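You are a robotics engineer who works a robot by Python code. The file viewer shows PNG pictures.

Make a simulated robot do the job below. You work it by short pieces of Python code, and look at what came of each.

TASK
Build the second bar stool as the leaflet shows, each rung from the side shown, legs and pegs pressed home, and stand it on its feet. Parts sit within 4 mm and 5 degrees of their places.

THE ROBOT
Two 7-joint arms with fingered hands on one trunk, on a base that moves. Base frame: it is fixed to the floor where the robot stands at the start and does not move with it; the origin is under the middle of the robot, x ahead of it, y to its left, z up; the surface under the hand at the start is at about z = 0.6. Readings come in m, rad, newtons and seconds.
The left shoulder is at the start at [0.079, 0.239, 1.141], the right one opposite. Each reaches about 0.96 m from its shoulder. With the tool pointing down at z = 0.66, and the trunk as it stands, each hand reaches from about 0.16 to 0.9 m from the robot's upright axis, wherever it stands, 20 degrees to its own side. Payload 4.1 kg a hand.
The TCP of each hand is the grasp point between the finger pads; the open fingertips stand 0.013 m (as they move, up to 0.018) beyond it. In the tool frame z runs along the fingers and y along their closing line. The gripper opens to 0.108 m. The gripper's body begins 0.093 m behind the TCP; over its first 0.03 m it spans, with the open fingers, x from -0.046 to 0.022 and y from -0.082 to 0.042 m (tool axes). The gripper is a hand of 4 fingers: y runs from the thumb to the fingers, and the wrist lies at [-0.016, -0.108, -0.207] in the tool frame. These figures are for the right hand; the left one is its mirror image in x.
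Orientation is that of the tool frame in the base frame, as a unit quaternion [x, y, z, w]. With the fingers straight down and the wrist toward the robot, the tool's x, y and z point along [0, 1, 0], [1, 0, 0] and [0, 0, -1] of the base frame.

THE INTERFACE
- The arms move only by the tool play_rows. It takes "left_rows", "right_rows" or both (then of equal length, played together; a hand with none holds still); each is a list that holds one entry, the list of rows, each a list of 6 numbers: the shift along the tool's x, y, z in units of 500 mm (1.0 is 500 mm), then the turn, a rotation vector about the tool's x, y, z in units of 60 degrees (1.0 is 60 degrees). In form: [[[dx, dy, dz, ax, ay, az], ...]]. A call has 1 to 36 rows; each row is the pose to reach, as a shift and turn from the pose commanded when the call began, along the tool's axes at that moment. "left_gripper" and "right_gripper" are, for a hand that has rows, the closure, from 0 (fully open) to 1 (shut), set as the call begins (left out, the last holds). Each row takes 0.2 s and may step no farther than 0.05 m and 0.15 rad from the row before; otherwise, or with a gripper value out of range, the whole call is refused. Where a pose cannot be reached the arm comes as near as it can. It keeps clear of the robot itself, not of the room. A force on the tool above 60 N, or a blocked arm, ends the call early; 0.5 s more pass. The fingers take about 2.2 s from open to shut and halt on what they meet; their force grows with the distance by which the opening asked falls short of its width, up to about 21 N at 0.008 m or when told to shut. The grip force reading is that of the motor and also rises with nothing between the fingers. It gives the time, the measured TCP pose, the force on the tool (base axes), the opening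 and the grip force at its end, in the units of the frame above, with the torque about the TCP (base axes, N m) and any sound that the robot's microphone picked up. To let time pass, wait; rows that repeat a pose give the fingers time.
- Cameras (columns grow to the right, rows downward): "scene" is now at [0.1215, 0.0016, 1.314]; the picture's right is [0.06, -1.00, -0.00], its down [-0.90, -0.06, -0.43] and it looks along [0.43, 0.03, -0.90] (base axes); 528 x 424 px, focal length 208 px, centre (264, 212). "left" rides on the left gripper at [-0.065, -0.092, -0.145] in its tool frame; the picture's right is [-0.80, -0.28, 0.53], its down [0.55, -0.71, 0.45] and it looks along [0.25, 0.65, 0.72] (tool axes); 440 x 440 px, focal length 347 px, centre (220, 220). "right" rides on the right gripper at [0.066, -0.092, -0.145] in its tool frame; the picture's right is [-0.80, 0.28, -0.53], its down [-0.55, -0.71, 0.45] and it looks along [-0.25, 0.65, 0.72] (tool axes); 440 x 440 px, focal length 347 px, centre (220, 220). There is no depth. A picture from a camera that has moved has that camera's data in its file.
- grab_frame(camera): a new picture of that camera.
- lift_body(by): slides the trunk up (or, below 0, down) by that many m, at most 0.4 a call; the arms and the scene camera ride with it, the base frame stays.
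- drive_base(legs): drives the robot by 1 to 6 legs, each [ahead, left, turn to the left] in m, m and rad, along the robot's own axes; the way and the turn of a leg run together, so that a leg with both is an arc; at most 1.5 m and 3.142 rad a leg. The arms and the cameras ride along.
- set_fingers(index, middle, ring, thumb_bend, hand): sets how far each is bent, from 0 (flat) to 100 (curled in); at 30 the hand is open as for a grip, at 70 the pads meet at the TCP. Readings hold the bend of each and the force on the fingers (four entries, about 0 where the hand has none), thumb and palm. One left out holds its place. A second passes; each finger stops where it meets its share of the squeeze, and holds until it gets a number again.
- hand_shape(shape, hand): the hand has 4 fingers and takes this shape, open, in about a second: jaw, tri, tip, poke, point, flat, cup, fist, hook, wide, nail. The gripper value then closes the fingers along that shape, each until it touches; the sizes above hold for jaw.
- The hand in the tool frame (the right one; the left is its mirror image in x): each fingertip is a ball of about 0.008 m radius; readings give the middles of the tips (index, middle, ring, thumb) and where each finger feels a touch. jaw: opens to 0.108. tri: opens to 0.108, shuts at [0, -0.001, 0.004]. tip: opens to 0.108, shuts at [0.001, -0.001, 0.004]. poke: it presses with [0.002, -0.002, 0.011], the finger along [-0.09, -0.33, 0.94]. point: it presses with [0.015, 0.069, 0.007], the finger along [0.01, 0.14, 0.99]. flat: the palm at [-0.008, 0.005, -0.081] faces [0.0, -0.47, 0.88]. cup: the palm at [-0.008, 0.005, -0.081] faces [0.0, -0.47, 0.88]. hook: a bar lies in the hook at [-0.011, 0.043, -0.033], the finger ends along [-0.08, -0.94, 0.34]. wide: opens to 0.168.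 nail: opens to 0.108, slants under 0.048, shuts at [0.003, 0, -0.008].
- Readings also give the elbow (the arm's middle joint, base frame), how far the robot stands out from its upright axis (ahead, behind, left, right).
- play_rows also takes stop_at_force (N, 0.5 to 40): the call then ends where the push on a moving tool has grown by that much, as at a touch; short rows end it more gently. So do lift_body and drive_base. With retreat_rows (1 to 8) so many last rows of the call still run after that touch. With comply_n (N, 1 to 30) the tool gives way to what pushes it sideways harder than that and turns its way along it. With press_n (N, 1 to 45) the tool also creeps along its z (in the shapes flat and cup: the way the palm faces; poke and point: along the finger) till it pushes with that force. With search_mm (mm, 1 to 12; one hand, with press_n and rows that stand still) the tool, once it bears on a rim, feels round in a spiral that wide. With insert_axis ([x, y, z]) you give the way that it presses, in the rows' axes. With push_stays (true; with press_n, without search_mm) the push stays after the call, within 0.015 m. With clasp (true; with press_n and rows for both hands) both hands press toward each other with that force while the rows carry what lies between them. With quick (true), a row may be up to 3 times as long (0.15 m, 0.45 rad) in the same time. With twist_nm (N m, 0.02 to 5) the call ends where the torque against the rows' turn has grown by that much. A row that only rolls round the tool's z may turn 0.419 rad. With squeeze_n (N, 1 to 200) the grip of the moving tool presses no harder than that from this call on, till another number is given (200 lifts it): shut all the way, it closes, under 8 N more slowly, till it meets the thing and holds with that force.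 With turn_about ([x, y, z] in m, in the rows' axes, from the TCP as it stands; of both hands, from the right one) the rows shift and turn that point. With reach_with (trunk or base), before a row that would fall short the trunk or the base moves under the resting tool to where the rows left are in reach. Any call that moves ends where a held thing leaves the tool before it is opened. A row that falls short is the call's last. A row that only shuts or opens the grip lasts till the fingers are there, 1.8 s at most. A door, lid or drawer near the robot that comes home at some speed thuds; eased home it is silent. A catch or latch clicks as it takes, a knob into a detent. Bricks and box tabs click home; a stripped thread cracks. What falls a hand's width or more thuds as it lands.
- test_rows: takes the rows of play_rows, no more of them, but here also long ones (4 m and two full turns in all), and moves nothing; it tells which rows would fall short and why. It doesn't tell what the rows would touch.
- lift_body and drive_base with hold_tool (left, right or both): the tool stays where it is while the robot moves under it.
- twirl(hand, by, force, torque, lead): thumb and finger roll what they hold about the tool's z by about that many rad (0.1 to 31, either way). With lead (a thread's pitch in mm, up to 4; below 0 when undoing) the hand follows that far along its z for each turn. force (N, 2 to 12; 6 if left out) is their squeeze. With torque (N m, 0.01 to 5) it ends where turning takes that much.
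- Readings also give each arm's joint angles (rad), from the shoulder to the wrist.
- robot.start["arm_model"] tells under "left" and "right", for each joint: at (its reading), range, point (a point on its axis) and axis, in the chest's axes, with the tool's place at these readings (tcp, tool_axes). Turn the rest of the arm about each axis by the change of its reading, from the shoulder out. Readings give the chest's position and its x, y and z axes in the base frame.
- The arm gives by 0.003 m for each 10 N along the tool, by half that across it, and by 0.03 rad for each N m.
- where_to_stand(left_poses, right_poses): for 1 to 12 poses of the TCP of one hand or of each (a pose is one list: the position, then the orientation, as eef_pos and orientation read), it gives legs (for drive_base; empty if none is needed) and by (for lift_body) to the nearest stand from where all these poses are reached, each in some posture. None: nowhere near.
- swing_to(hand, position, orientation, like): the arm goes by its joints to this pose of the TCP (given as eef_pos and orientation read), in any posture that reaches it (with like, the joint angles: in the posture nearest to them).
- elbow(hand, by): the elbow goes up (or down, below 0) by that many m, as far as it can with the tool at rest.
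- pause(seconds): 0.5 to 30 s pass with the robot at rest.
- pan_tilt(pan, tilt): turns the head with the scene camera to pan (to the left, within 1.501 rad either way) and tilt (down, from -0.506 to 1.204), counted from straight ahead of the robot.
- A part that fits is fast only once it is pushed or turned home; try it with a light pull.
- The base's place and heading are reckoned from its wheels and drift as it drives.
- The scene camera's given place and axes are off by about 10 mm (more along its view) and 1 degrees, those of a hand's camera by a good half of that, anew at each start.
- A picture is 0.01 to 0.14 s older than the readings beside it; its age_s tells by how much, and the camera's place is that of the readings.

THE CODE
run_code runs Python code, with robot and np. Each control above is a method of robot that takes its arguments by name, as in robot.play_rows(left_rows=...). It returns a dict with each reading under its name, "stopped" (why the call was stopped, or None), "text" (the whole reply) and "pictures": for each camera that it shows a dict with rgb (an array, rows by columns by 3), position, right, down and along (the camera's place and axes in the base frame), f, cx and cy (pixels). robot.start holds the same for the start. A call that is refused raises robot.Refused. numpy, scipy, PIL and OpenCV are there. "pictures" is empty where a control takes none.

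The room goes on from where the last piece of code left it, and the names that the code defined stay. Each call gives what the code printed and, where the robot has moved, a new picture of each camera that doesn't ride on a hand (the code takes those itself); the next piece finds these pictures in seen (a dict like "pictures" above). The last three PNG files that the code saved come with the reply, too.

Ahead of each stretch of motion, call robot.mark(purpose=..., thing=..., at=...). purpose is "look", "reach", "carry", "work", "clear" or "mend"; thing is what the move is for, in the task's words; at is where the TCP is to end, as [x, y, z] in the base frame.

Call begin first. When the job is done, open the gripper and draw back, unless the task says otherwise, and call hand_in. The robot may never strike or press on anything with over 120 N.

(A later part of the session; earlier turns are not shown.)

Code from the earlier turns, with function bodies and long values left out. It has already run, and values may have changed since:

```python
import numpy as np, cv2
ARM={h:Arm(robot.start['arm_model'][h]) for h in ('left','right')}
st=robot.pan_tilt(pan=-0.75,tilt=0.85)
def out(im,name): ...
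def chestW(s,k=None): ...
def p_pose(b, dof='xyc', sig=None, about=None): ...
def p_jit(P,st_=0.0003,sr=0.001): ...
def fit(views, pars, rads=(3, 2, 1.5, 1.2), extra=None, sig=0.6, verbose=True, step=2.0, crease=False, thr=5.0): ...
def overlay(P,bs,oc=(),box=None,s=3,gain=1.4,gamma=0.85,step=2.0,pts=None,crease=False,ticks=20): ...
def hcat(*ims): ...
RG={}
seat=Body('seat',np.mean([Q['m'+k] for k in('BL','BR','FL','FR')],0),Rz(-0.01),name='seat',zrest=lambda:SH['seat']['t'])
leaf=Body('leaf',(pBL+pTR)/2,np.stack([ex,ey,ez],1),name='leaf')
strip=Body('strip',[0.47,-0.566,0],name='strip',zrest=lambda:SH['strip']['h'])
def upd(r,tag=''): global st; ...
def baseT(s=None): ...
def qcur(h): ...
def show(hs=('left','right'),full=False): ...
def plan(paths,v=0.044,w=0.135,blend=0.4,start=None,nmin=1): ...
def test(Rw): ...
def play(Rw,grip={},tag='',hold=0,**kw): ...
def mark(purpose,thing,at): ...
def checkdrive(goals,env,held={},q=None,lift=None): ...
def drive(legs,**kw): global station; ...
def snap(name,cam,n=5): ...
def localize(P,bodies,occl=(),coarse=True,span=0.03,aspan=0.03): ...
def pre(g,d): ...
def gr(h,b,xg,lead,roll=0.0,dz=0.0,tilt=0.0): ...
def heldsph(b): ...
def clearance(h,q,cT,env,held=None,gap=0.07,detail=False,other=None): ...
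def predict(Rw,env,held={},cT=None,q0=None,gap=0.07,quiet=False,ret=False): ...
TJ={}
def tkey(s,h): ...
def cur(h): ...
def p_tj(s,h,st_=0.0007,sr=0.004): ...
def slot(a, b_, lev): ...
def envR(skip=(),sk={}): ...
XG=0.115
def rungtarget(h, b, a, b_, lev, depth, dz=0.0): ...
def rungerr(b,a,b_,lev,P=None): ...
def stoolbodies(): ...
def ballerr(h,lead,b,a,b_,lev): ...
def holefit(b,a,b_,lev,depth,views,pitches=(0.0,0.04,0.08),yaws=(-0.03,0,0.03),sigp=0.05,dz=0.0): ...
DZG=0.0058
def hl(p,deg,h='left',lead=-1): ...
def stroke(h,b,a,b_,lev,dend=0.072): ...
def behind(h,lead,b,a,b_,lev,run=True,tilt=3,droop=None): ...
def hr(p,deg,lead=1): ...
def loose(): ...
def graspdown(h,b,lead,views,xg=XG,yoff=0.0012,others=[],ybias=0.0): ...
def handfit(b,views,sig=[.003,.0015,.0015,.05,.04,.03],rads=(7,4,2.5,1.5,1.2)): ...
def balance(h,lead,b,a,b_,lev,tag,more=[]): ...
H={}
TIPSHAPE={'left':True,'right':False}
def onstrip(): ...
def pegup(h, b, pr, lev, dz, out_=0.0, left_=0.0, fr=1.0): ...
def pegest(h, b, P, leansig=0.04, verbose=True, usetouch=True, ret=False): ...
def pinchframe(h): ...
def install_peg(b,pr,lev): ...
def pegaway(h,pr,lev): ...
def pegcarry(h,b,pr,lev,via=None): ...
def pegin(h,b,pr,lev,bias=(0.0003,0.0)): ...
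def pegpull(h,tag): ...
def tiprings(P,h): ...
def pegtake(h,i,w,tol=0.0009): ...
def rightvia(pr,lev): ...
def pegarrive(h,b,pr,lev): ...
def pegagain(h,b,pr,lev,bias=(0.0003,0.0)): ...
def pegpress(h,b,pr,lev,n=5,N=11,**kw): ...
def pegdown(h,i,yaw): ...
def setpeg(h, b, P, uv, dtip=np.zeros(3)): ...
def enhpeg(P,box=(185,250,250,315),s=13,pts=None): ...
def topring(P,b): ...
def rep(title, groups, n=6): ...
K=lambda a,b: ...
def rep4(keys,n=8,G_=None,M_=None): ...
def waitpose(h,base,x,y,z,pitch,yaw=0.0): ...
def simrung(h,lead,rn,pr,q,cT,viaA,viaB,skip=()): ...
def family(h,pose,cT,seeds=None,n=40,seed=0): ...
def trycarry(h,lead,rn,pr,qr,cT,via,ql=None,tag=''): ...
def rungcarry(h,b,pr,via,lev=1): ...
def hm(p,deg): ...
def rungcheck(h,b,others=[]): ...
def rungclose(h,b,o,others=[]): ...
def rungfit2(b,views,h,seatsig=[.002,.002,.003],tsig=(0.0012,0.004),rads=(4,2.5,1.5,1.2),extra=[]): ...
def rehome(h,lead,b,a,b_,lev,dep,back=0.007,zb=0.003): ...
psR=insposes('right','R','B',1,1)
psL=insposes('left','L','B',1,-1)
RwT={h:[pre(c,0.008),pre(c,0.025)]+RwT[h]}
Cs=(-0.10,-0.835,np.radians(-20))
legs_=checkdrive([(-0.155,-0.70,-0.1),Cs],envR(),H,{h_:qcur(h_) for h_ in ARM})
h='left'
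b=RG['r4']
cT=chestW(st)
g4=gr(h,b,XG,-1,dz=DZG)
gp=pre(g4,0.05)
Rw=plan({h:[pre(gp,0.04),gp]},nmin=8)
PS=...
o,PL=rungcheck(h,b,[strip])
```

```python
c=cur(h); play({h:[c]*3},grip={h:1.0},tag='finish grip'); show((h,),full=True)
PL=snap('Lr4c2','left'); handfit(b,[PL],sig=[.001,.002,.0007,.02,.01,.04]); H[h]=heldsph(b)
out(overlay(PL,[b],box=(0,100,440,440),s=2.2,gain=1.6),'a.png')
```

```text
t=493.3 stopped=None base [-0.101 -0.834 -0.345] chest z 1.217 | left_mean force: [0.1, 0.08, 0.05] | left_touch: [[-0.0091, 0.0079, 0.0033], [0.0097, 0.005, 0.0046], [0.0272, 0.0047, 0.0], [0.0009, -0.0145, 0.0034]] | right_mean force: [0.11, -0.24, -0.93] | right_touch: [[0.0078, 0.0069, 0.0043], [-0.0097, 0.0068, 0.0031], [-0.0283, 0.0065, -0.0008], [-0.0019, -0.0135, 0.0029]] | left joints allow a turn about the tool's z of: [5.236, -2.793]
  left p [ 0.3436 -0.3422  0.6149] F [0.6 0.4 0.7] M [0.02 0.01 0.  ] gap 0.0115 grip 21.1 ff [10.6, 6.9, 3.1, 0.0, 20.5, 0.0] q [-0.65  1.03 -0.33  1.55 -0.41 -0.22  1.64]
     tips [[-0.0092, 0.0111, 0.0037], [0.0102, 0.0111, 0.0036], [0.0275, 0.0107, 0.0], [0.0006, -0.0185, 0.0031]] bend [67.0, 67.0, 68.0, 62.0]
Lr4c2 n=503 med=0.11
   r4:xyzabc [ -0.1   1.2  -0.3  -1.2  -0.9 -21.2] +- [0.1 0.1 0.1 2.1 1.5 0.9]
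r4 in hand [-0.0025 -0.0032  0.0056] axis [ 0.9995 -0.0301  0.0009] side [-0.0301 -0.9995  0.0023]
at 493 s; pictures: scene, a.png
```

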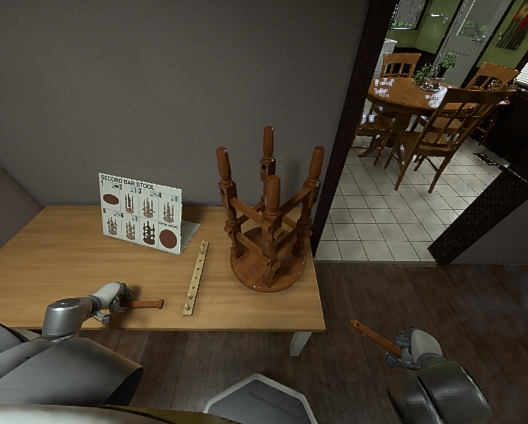

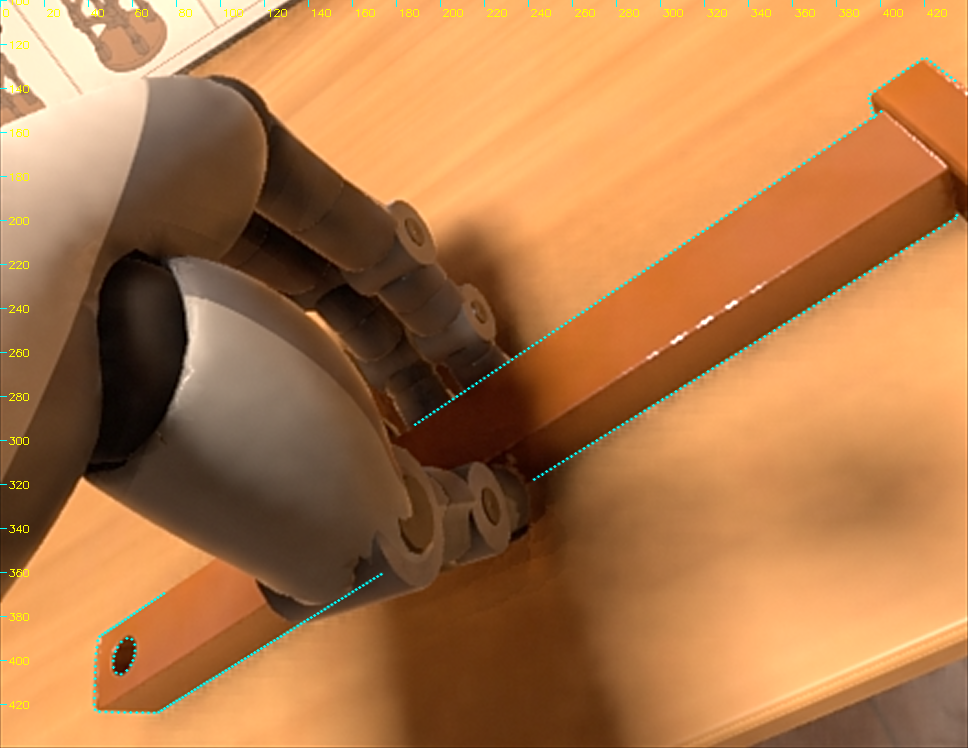

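```python
mark('carry','rung',psL[0][0])
upd(robot.lift_body(by=0.205),'lift'); show()
upd(robot.elbow(hand='right',by=0.19),'elbow'); show(('right',))
bR=RG['r3']; bL=RG['r4']
PR=snap('Rr3x','right'); PL=snap('Lr4x','left'); PS=snap('C1','scene'); handfit(bR,[PR],sig=[.001,.001,.001,.03,.03,.03]); handfit(bL,[PL],sig=[.001,.001,.001,.03,.03,.03]); H['right']=heldsph(bR); H['left']=heldsph(bL)
localize(PS,stoolbodies()+[strip]+onstrip(),[leaf],coarse=False)
def endin(h,b,pr,lev=1,gap=-0.012):
    tg=rungtarget(h,b,pr[0],pr[1],lev,gap); d=slot(pr[0],pr[1],lev)[1]; return [(tg[0]-d*0.04,tg[1]),tg]
Rw=plan({'right':[hr((0.33,-1.225,0.96),47)]+endin('right',bR,'RB'),'left':[hl((0.36,-0.42,0.93),25),hl((0.37,-0.55,0.995),-35)]+endin('left',bL,'LB')})
qe,W=predict(Rw,envR(),H,gap=0.02,ret=True); test(Rw); print(W['left']['Q'][::2].round(2))
out(overlay(PS,stoolbodies()+[strip]+onstrip()+[bR,bL],box=(60,130,450,424),s=3.5,step=3),'a.png')
```

```text
t=496.4 stopped=None base [-0.101 -0.834 -0.345] chest z 1.424 | left_touch: [[-0.01, 0.0056, 0.0047], [0.0102, 0.0067, 0.0045], [0.0273, 0.0046, -0.0002], [0.0008, -0.0145, 0.003]] | right_touch: [[0.0089, 0.0056, 0.0038], [-0.0089, 0.0067, 0.0034], [-0.028, 0.0075, 0.0001], [-0.0015, -0.0125, 0.0025]]
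  left p [ 0.3424 -0.3416  0.8193] F [-0.5  0.6 -0.8] M [ 0.01 -0.04  0.01] gap 0.0117 grip 20.7 ff [10.3, 6.7, 2.8, 0.0, 20.0, 0.0] q [-0.65  1.03 -0.34  1.54 -0.44 -0.21  1.68]
  right p [ 0.1783 -1.2345  0.9235] F [ 0.4  0.6 -0.1] M [-0.    0.01  0.01] gap 0.0149 grip 20.9 ff [11.1, 4.1, 2.4, 0.0, 17.6, 0.0] q [-0.29  0.5  -0.52  2.21 -0.22 -1.29  0.92]
t=498.4 stopped=None base [-0.101 -0.834 -0.347] chest z 1.423 | left_touch: [[-0.0089, 0.0056, 0.0034], [0.0092, 0.0049, 0.0041], [0.0273, 0.0052, 0.0001], [0.0016, -0.0139, 0.0032]] | right_touch: [[0.0092, 0.0072, 0.0041], [-0.0087, 0.007, 0.003], [-0.027, 0.007, 0.0004], [-0.001, -0.0129, 0.0017]]
  right p [ 0.1789 -1.2357  0.9248] F [-0.   0.2 -1.7] M [ 0.02 -0.01  0.01] gap 0.015 grip 21.1 ff [10.4, 4.3, 2.3, 0.0, 17.1, 0.0] q [ 0.52  1.16 -1.67  2.25 -0.19 -1.32  2.05]
Rr3x n=412 med=0.27
   r3:xyzabc [  0.6  -1.4  -0.4   1.    3.5 -31.6] +- [0.2 0.1 0.2 3.7 3.  1.8]
r3 in hand [ 0.0004 -0.0036  0.0056] axis [ 1.     -0.007  -0.0043] side [-0.007  -1.      0.0008]
Lr4x n=480 med=0.09
   r4:xyzabc [  0.   -0.7  -0.2 -10.3  -0.7   8.9] +- [0.1 0.1 0.1 2.1 1.6 0.9]
r4 in hand [-0.0025 -0.0039  0.0054] axis [ 0.9998 -0.0212  0.0019] side [-0.0213 -0.9997  0.0126]
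C1 n=902 med=0.21
   base [ 0.1 -0.8  1. ] +- [0.2 0.7 1.1]
base now [-0.1013 -0.8346 -0.3457]
  right rows 21 err 0.000/0.00 margin 0.28 qend [ 0.93  0.57 -1.48  1.76  0.38 -1.52  1.96] FR:held@20=0.003 FR1:held@20=0.022
  left rows 21 err 0.000/0.00 margin 0.49 qend [ 0.39  1.23 -0.77  1.54 -1.23  1.33  1.27] BL:held@20=0.003 FL1:held@20=0.023
  test: every row is in reach
[[-0.65  1.06 -0.35  1.56 -0.45 -0.18  1.67]
 [-0.66  1.13 -0.33  1.57 -0.5  -0.03  1.6 ]
 [-0.66  1.2  -0.32  1.59 -0.56  0.14  1.51]
 [-0.64  1.28 -0.31  1.59 -0.6   0.31  1.42]
 [-0.59  1.35 -0.34  1.6  -0.65  0.47  1.34]
 [-0.5   1.42 -0.39  1.61 -0.71  0.61  1.28]
 [-0.35  1.46 -0.48  1.63 -0.81  0.75  1.24]
 [-0.18  1.47 -0.57  1.65 -0.93  0.9   1.22]
 [ 0.    1.44 -0.64  1.67 -1.05  1.07  1.2 ]
 [ 0.28  1.31 -0.74  1.63 -1.2   1.27  1.24]
 [ 0.39  1.23 -0.77  1.54 -1.23  1.33  1.27]]
at 498 s; pictures: scene, a.png
```

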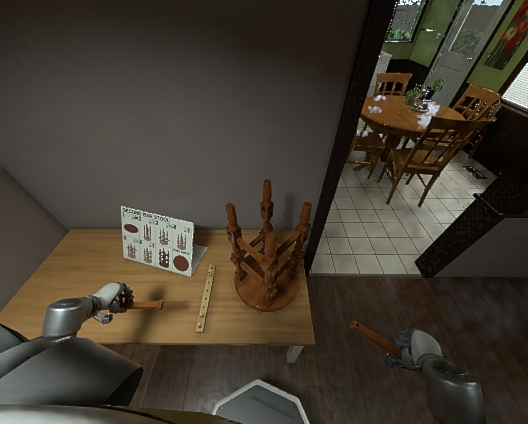

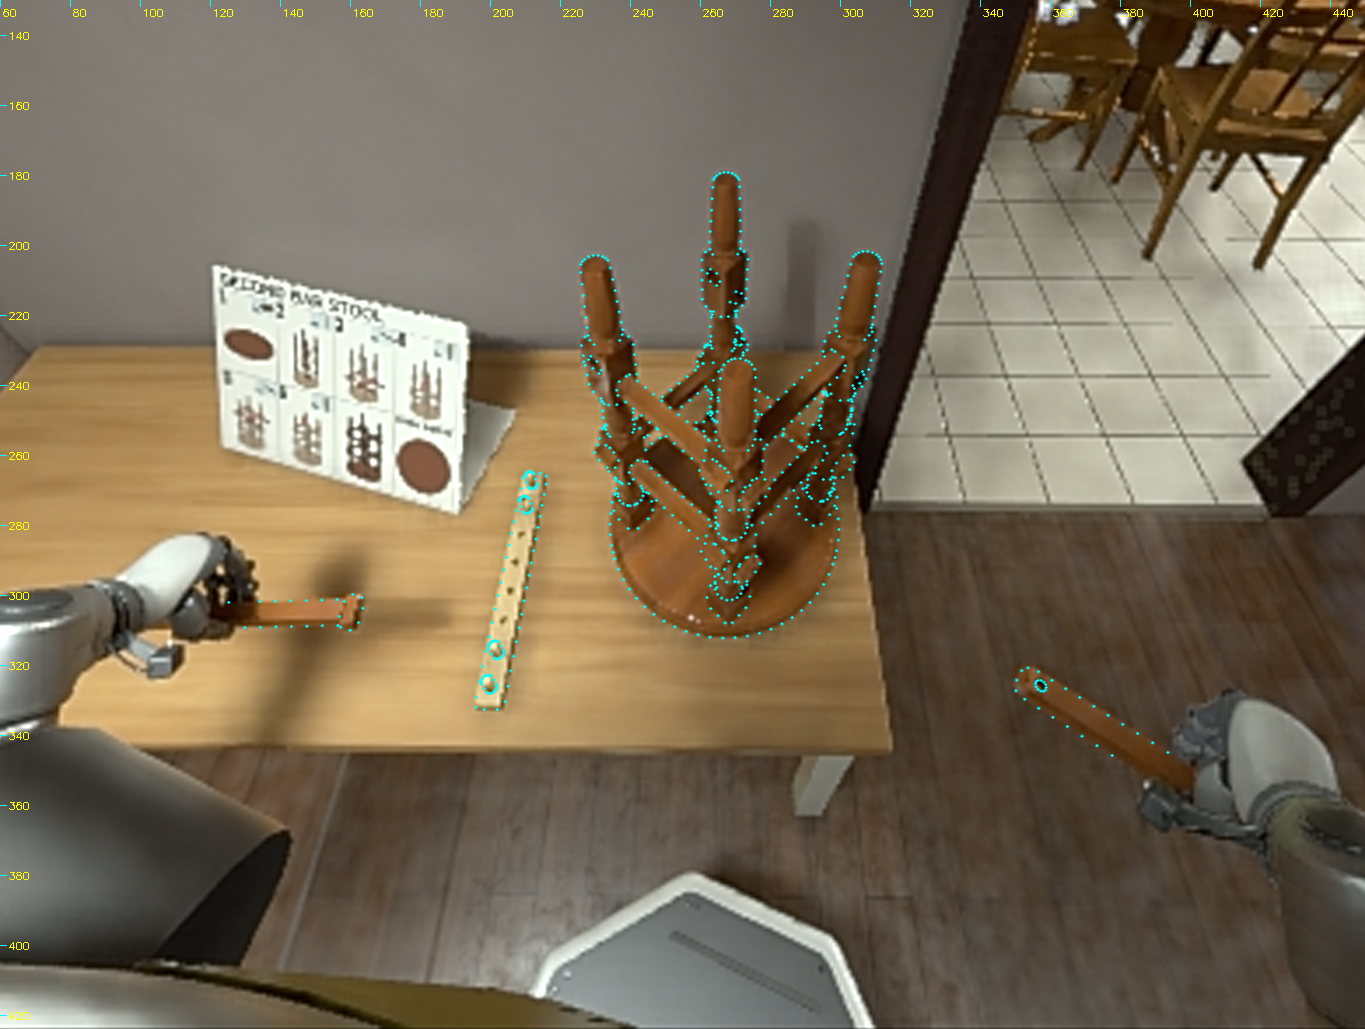

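```python
mark('carry','rung',Rw['right'][-1][0]); play(Rw,tag='carry r3 r4'); show(full=False)
PR=snap('Rr3d','right'); PL=snap('Lr4d','left'); PS=snap('Sr3d','scene')
handfit(bR,[PR],sig=[.001,.001,.001,.03,.03,.03]); handfit(bL,[PL],sig=[.001,.001,.001,.03,.03,.03])
def rungfit3(pairs,PS,seatsig=[.0015,.0015,.003]):
    hb=[b for b,P in pairs]; V=[(P,[b]+stoolbodies()+[strip],[leaf]) for b,P in pairs]+[(PS,hb+stoolbodies()+[strip],[leaf])]
    fit(V,[p_pose(b,'xyzabc',sig=[.001,.0007,.0007,.02,.01,.01],about=[0.115,0,0]) for b in hb]+[p_pose(seat,'xyc',sig=seatsig)]+[p_tj(P['state'],P['cam'],0.0012,0.004) for b,P in pairs]+[p_jit(PS,0.0006,0.001)],rads=(4,2.5,1.5,1.2),crease=True)
    for b,P in pairs: print('  tool corr',P['cam'],np.round(np.array(TJ[tkey(P['state'],P['cam'])])*1000,1))
rungfit3([(bR,PR),(bL,PL)],PS); rungerr(bR,'R','B',1); rungerr(bL,'L','B',1)
out(hcat(overlay(PL,stoolbodies()+[bL],s=2.1,crease=True,step=3),overlay(PR,stoolbodies()+[bR],s=2.1,crease=True,step=3)),'a.png')
out(overlay(PS,stoolbodies()+[bR,bL],box=(130,150,410,330),s=5,step=3),'b.png')
```

```text
t=503.9 stopped=None base [-0.101 -0.835 -0.344] chest z 1.424 | left_touch: [[-0.0082, 0.0062, 0.0037], [0.009, 0.0071, 0.0036], [0.0269, 0.0049, 0.0007], [-0.0002, -0.0144, 0.0028]] | right_touch: [[0.0089, 0.0064, 0.0041], [-0.0094, 0.0069, 0.0031], [-0.028, 0.0077, -0.0004], [-0.0012, -0.0139, 0.0025]] | left joints allow a turn about the tool's z of: [5.585, -1.222] | right joints allow a turn about the tool's z of: [1.396, -6.283]
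  left p [ 0.43   -0.627   0.9993] F [-0.1 -0.3 -0.3] M [-0.04 -0.01  0.02] gap 0.0113 grip 21.7 ff [10.3, 6.9, 2.8, 0.1, 20.0, 0.1] q [ 0.38  1.25 -0.78  1.56 -1.21  1.31  1.26]
  right p [ 0.4476 -1.1238  0.9623] F [-0.1  0.6 -0.9] M [0.02 0.   0.01] gap 0.0147 grip 21.3 ff [10.4, 4.4, 2.6, 0.0, 17.1, 0.0] q [ 0.93  0.58 -1.48  1.78  0.37 -1.53  1.97]
Rr3d n=414 med=0.20
   r3:xyzabc [ -0.5  -0.5  -0.1  -7.6  12.9 -13.5] +- [0.2 0.1 0.2 3.3 2.4 1.3]
r3 in hand [-0.0001 -0.004   0.0055] axis [ 0.9996 -0.0205 -0.0171] side [-0.0204 -0.9998  0.0086]
Lr4d n=501 med=0.17
   r4:xyzabc [-0.2  0.4  0.4 10.2 -1.2  0.4] +- [0.1 0.1 0.1 2.1 1.9 1.1]
r4 in hand [-0.0026 -0.0035  0.0058] axis [ 0.9998 -0.0209  0.0029] side [-0.0209 -0.9998  0.0024]
Rr3d n=413 med=0.20 | Lr4d n=963 med=0.20 | Sr3d n=1169 med=0.20
   r3:xyzabc [-0.1 -0.  -0.  -0.2  0.7 -0.5] +- [0.2 0.1 0.2 3.3 2.3 1.3]
   r4:xyzabc [-0.2  0.  -0.   0.5  2.1 -1.1] +- [0.1 0.1 0.1 2.1 1.5 0.9]
   seat:xyc [ 0.3 -1.4  1.4] +- [0.4 0.2 1.1]
  tool corr right [-0.2  1.  -0.6  0.   0.6  0.9]
  tool corr left [ 1.1  0.5 -1.4 -0.6 -1.8  0.1]
  r3: depth -12.4  tip left 4.0 up 0.3 mm | yaw 12 pitch(up) 18 roll -3 mrad
  r4: depth -11.1  tip left 2.2 up -0.3 mm | yaw 5 pitch(up) 2 roll 8 mrad
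at 504 s; pictures: scene, a.png, b.png
```

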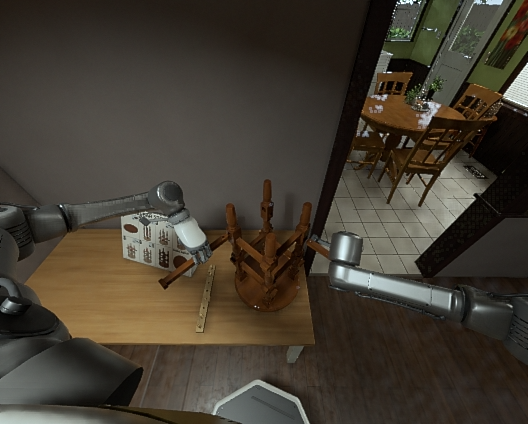

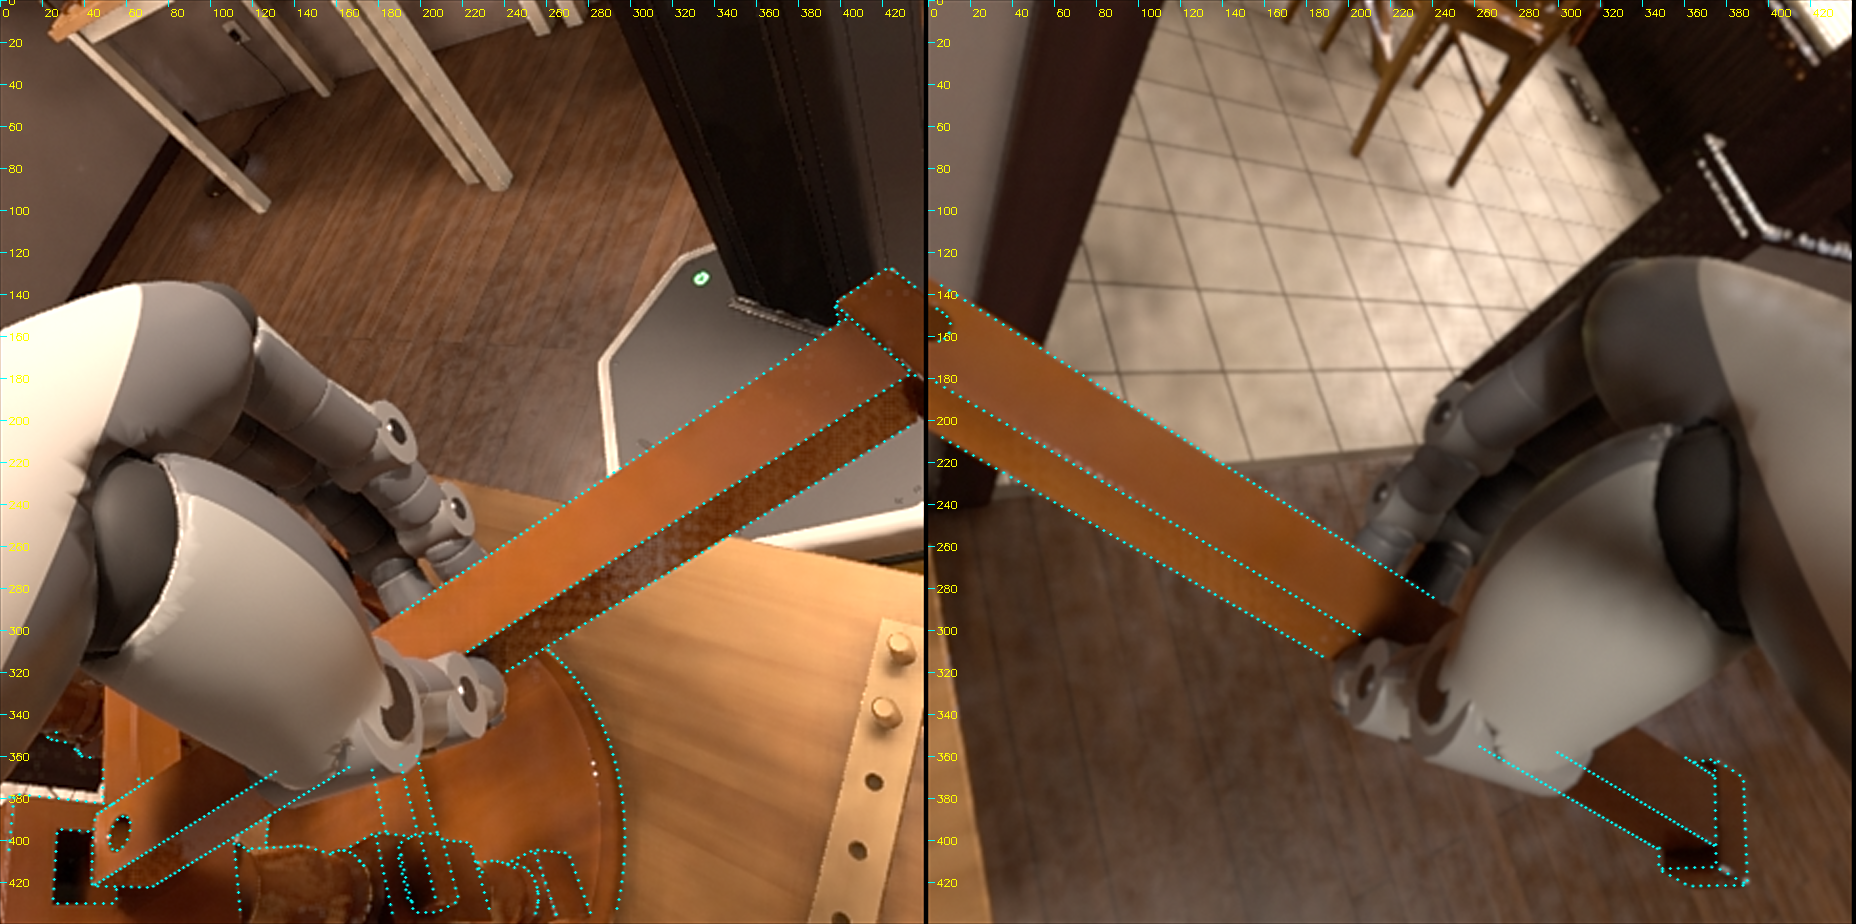

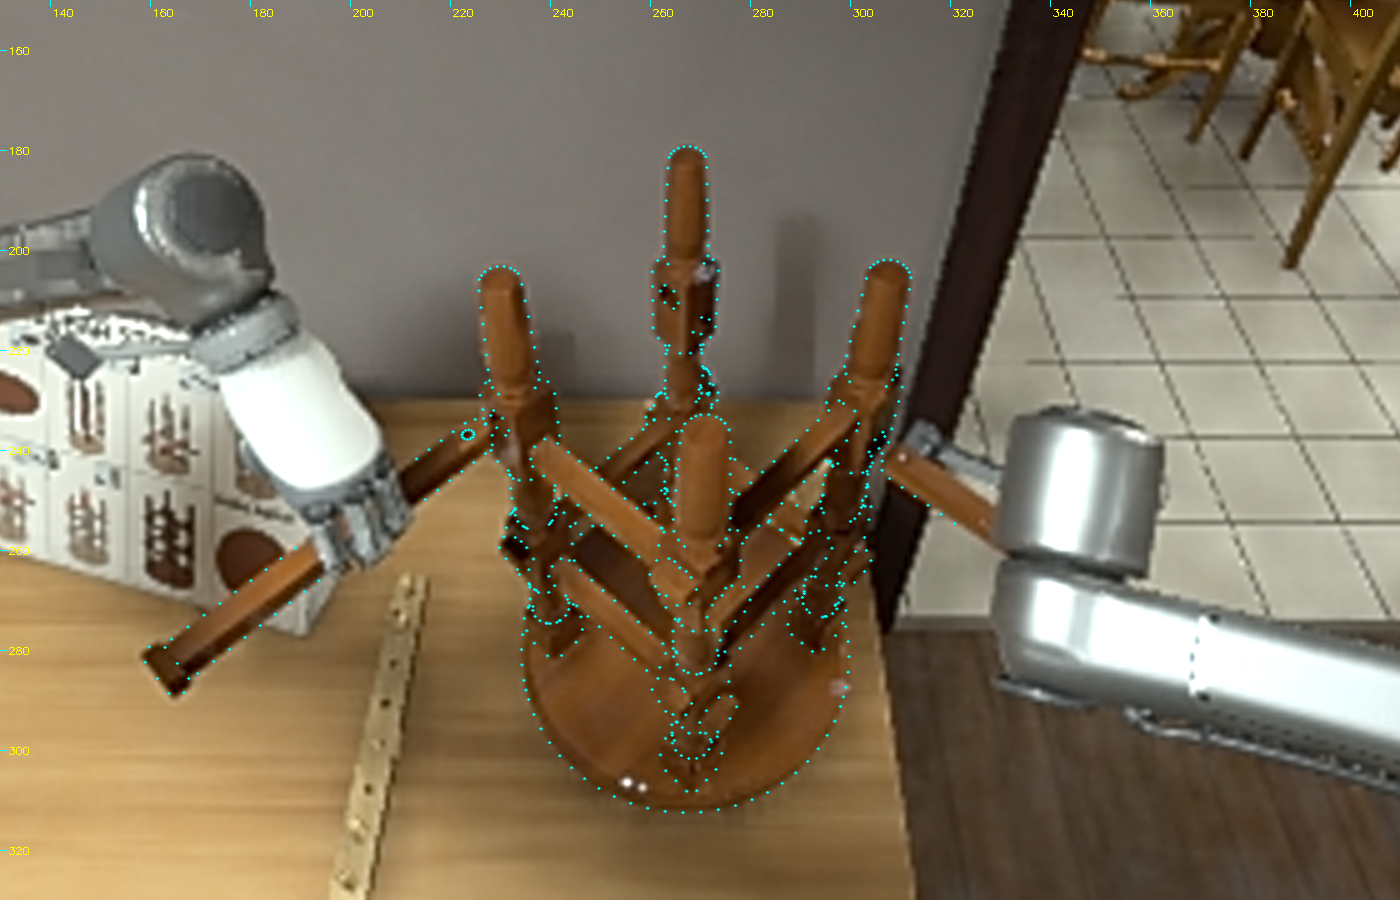

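```python
h='right'; b=bR
stroke(h,b,'R','B',1,0.096)
PR=snap('Rr3e','right'); PS=snap('Sr3e','scene'); handfit(b,[PR],sig=[.001,.001,.001,.03,.03,.03]); rungfit2(b,[PR,PS],h,seatsig=[.001,.001,.002]); rungerr(b,'R','B',1)
out(hcat(overlay(PR,stoolbodies()+[b],s=2.2,crease=True,step=3),overlay(PS,stoolbodies()+[b],box=(220,170,370,320),s=6.45,step=3)),'a.png')
```

```text
r3: depth -12.4  tip left 4.0 up 0.3 mm | yaw 12 pitch(up) 18 roll -3 mrad
  right rows 9 err 0.000/0.00 margin 0.47 qend [ 1.04  0.31 -1.47  1.45  0.47 -1.51  1.93] FL:wr@8=0.032 FR:palm@8=0.011 FR1:fing@8=0.027
t=508.9 stopped=None base [-0.101 -0.835 -0.344] chest z 1.423 | left_touch: [[-0.0094, 0.0052, 0.0035], [0.0098, 0.0059, 0.0042], [0.0269, 0.0044, 0.0003], [0.0007, -0.0134, 0.0024]] | right_touch: [[0.0084, 0.0059, 0.0042], [-0.0087, 0.0067, 0.0033], [-0.028, 0.0077, -0.0002], [-0.0006, -0.0141, 0.0023]] | right joints allow a turn about the tool's z of: [1.222, -1.571]
  right p [ 0.5237 -1.0482  0.9671] F [-2.9 -1.7 -2.7] M [0.01 0.   0.1 ] gap 0.0144 grip 20.7 ff [9.2, 3.2, 3.7, 0.0, 17.3, 0.1] q [ 1.03  0.31 -1.46  1.46  0.46 -1.52  1.92]
  r3: depth 94.8  tip left -0.0 up 1.5 mm | yaw 5 pitch(up) -5 roll -2 mrad
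Rr3e n=330 med=0.38
   r3:xyzabc [ -0.7  -0.6  -0.3  -5.9  -2.6 -21.6] +- [0.2 0.2 0.3 4.6 3.6 2.1]
r3 in hand [-0.0009 -0.0047  0.0052] axis [ 0.999  -0.0427 -0.0151] side [-0.0425 -0.999   0.0146]
Rr3e n=868 med=0.42 | Sr3e n=788 med=0.20
   r3:xyzabc [-0.1 -0.  -0.   0.1  1.4 -1.1] +- [0.2 0.1 0.3 4.4 3.2 1.9]
   seat:xyc [-0.3  1.   0. ] +- [0.5 0.5 1.1]
  tool corr [ 0.5  1.   1.7  5.5 -0.2 -2.5]
  r3: depth 94.0  tip left 2.2 up 0.0 mm | yaw 31 pitch(up) -6 roll -2 mrad
at 509 s; pictures: scene, a.png
```

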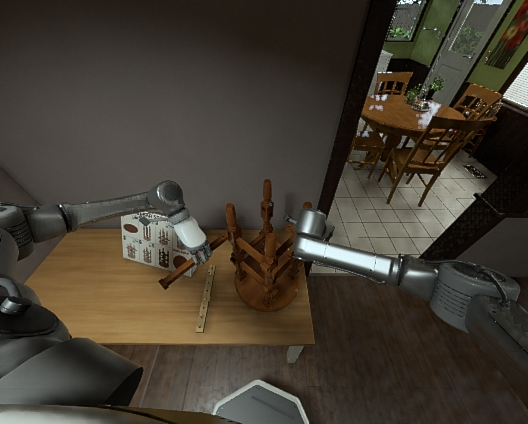

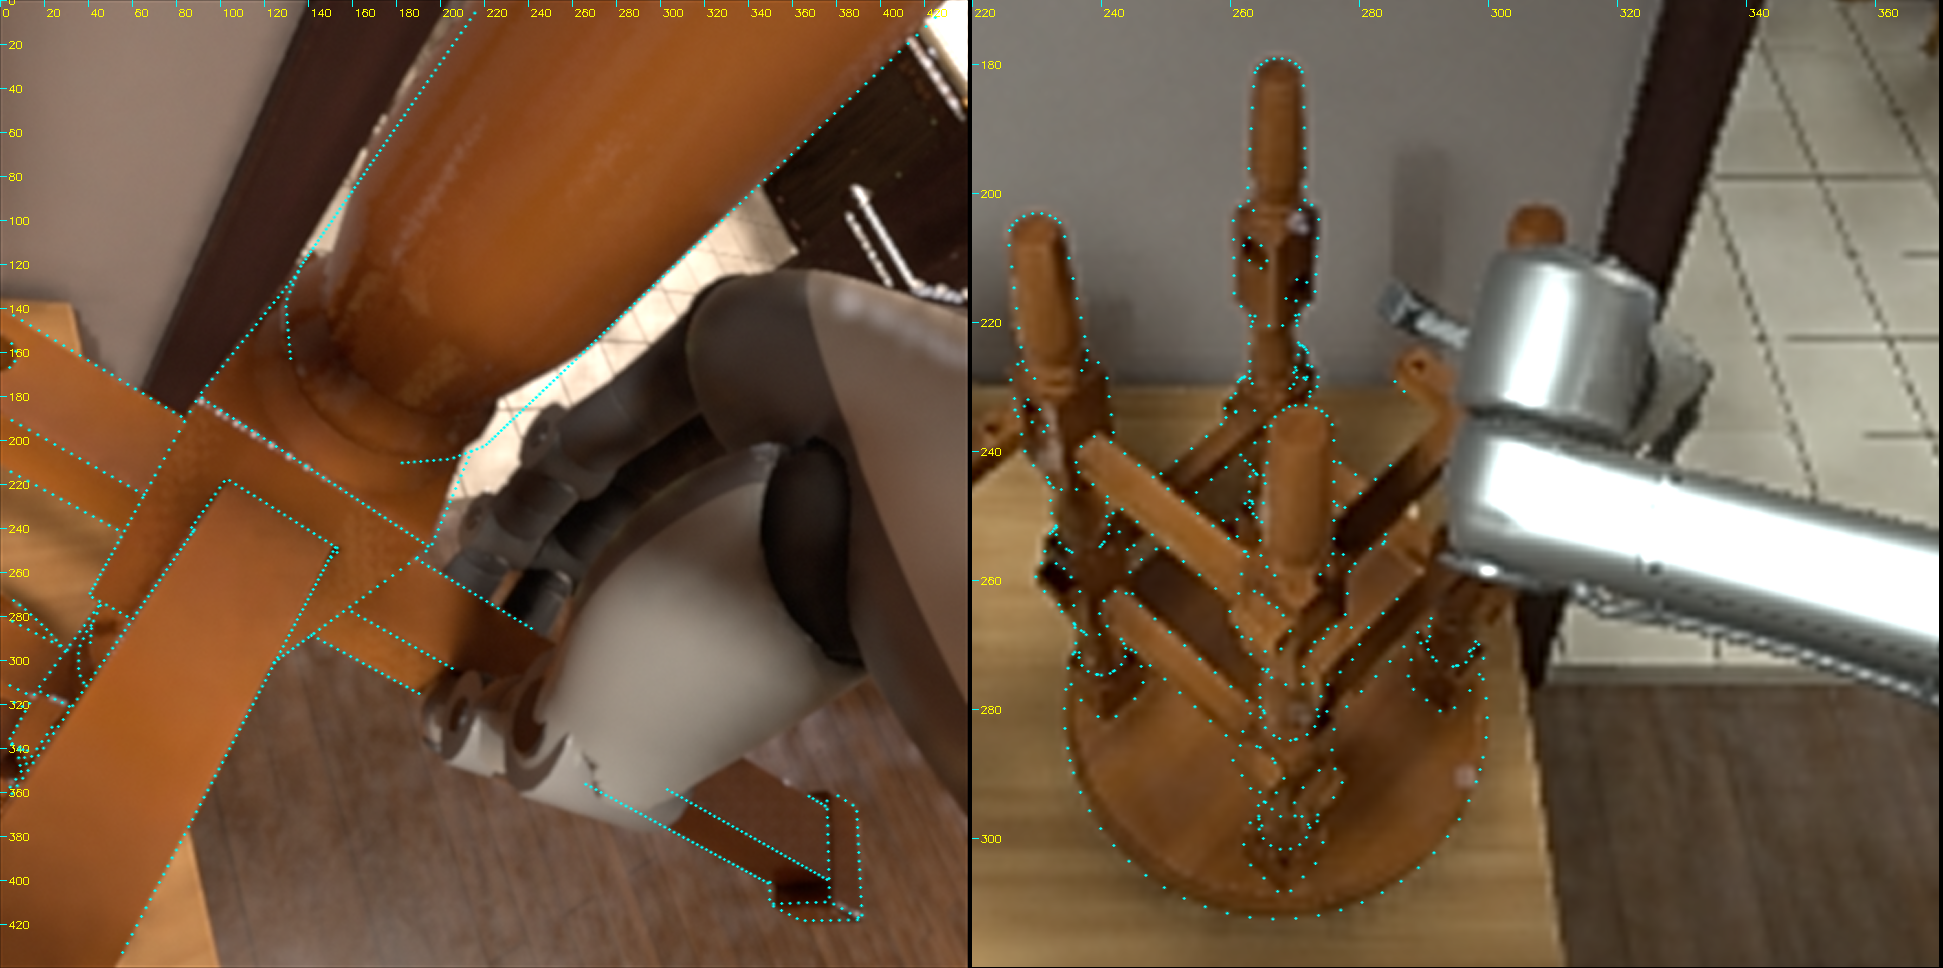

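```python
dep=behind(h,1,b,'R','B',1); H.pop(h,None)
PR=snap('Rr3g','right'); PS=snap('Sr3g','scene')
holefit(b,'R','B',1,dep,[PR,PS]); ballerr(h,1,b,'R','B',1)
out(hcat(overlay(PR,stoolbodies()+[b],s=2.2,crease=True,step=3),overlay(PS,stoolbodies()+[b],box=(240,170,390,320),s=6.45,step=3)),'a.png')
```

```text
r3: depth 94.0  tip left 2.2 up 0.0 mm | yaw 31 pitch(up) -6 roll -2 mrad
  right rows 8 err 0.000/0.00 margin 0.49 qend [ 0.83  0.69 -1.49  1.93  0.25 -1.51  2.02] FL:wr@0=0.033 FR:palm@0=0.013 FR1:fing@0=0.029
  test: every row is in reach
t=512.6 stopped=None base [-0.101 -0.835 -0.344] chest z 1.422 | left_touch: [[-0.0088, 0.0059, 0.0043], [0.0103, 0.0062, 0.0034], [0.0265, 0.0049, -0.0001], [0.0007, -0.0137, 0.0031]] | right joints allow a turn about the tool's z of: [1.222, -6.283]
  right p [ 0.3978 -1.1368  0.9542] F [-0.1  0.3 -0.5] M [-0.01  0.02 -0.01] gap 0.0445 grip 0.1 ff [0.0, 0.0, 0.0, 0.0, 0.0, 0.0] q [ 0.82  0.68 -1.48  1.93  0.25 -1.53  2.02]
scores [4.38 4.38 4.38 4.35 4.06 3.86 3.84 2.1  1.44]
Rr3g n=257 med=0.29 | Sr3g n=1018 med=0.21
   r3:xbc [-0.1 -1.1 13.9] +- [0.7 4.6 4.7]
   seat:xyc [-0.4  0.4 -0.2] +- [0.5 0.5 1.3]
  r3: depth 96.7  tip left 2.1 up 3.5 mm | yaw 29 pitch(up) 47 roll 1 mrad
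  ball from head centre: along -15.4 left 1.6 up 0.0 | head vs axis left -5.4 up -9.0
at 513 s; pictures: scene, a.png
```

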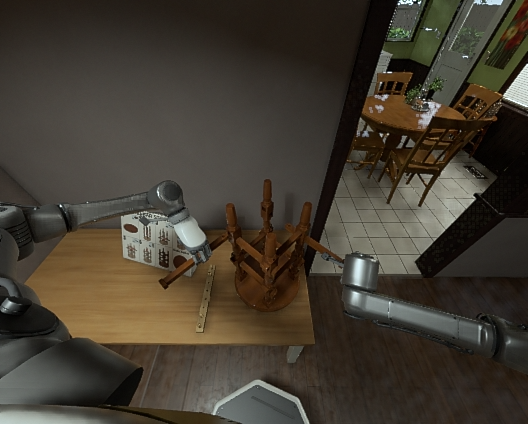

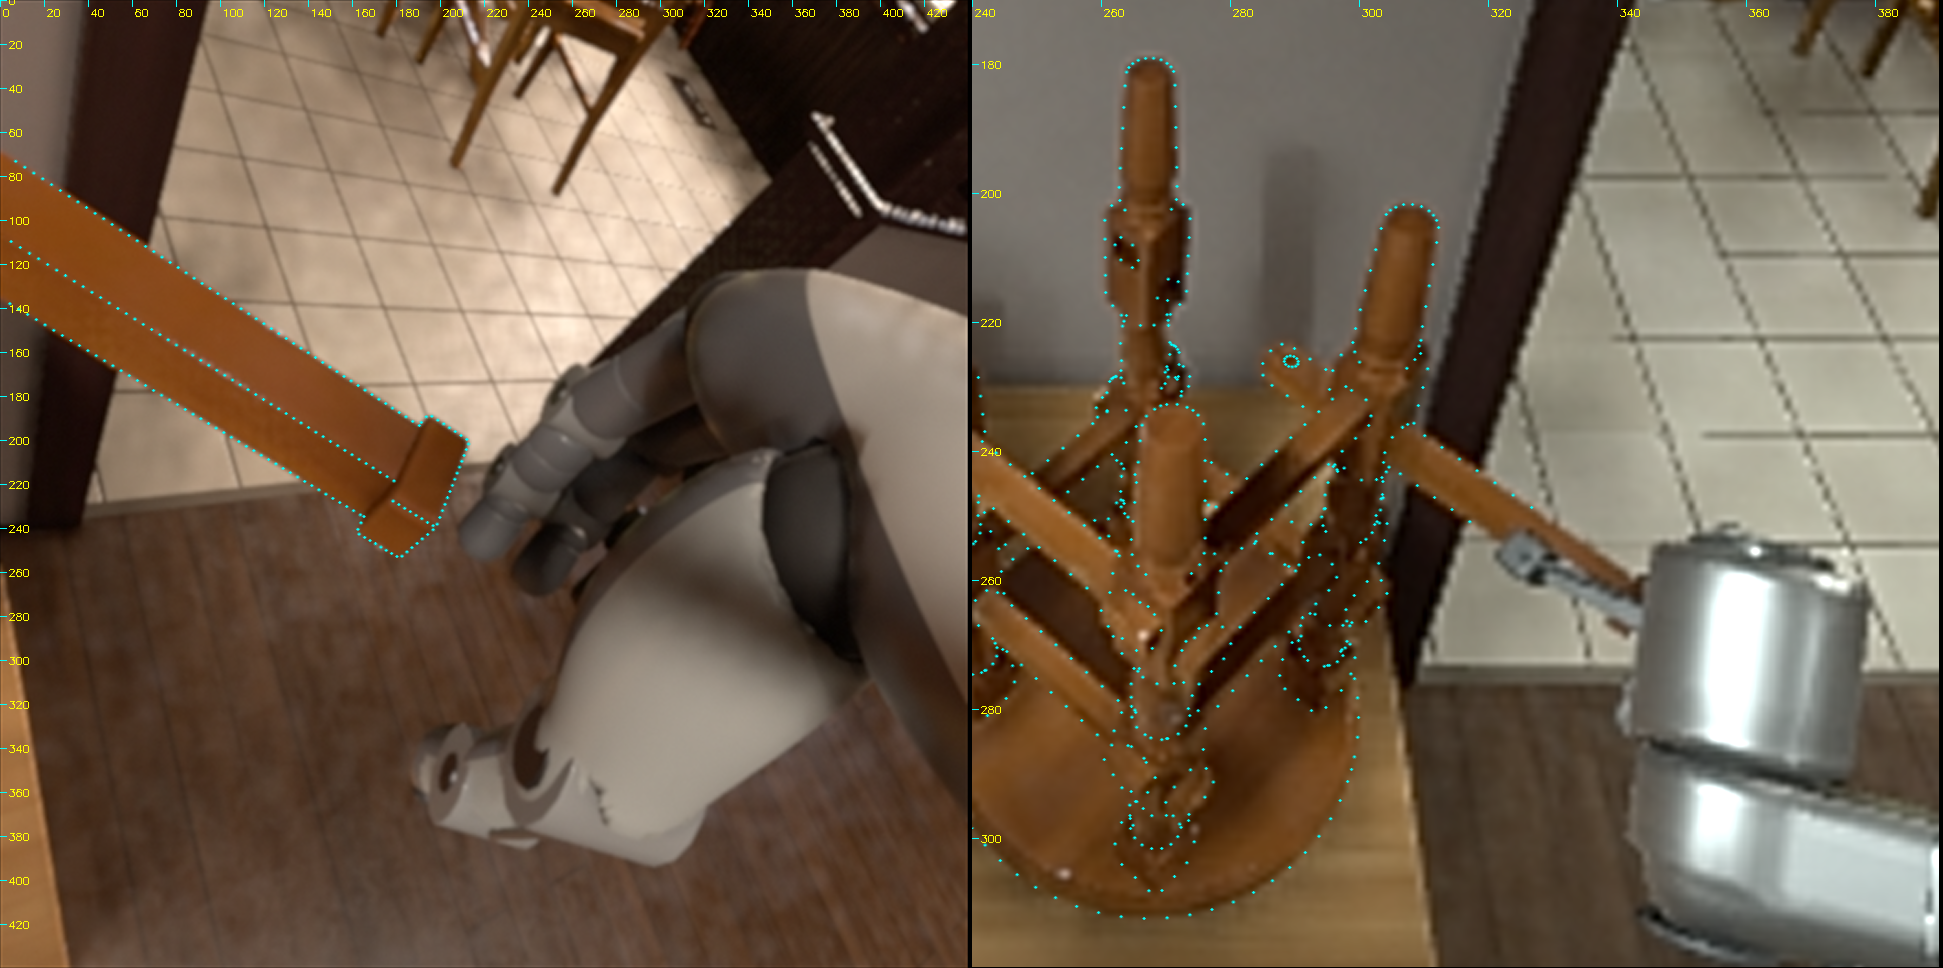

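```python
PR,PS=balance(h,1,b,'R','B',1,'r3h')
out(hcat(overlay(PR,stoolbodies()+[b],s=2.2,crease=True,step=3),overlay(PS,stoolbodies()+[b],box=(240,170,390,320),s=6.45,step=3)),'a.png')
```

```text
right rows 9 err 0.000/0.00 margin 0.50 qend [ 0.73  0.66 -1.4   1.89  0.04 -1.23  2.2 ] 
  test: every row is in reach
t=516.6 stopped=None base [-0.101 -0.835 -0.344] chest z 1.422 | left_touch: [[-0.009, 0.0062, 0.0037], [0.01, 0.0065, 0.0044], [0.027, 0.0051, -0.0003], [0.0017, -0.0146, 0.0029]] | right joints allow a turn about the tool's z of: [1.396, -6.283]
  right p [ 0.4415 -1.0859  0.972 ] F [ 0.1 -0.2  0.8] M [ 0.02 -0.01 -0.02] gap 0.0449 grip 0.1 ff [0.0, 0.0, 0.1, 0.1, 0.0, 0.0] q [ 0.74  0.67 -1.41  1.9   0.05 -1.24  2.2 ]
scores [3.99 3.98 3.97]
Rr3h n=754 med=0.42 | Sr3h n=1014 med=0.20
   r3:xbc [-0.8  0.2 -8.7] +- [0.2 2.5 2.5]
   seat:xyc [ 0.9 -0.3  3.4] +- [0.5 0.4 1.2]
  r3: depth 156.6  tip left -1.9 up -0.5 mm | yaw -14 pitch(up) 1 roll 0 mrad
  ball from head centre: along -8.5 left -1.6 up 13.3 | head vs axis left 1.7 up -0.8
at 517 s; pictures: scene, a.png
```

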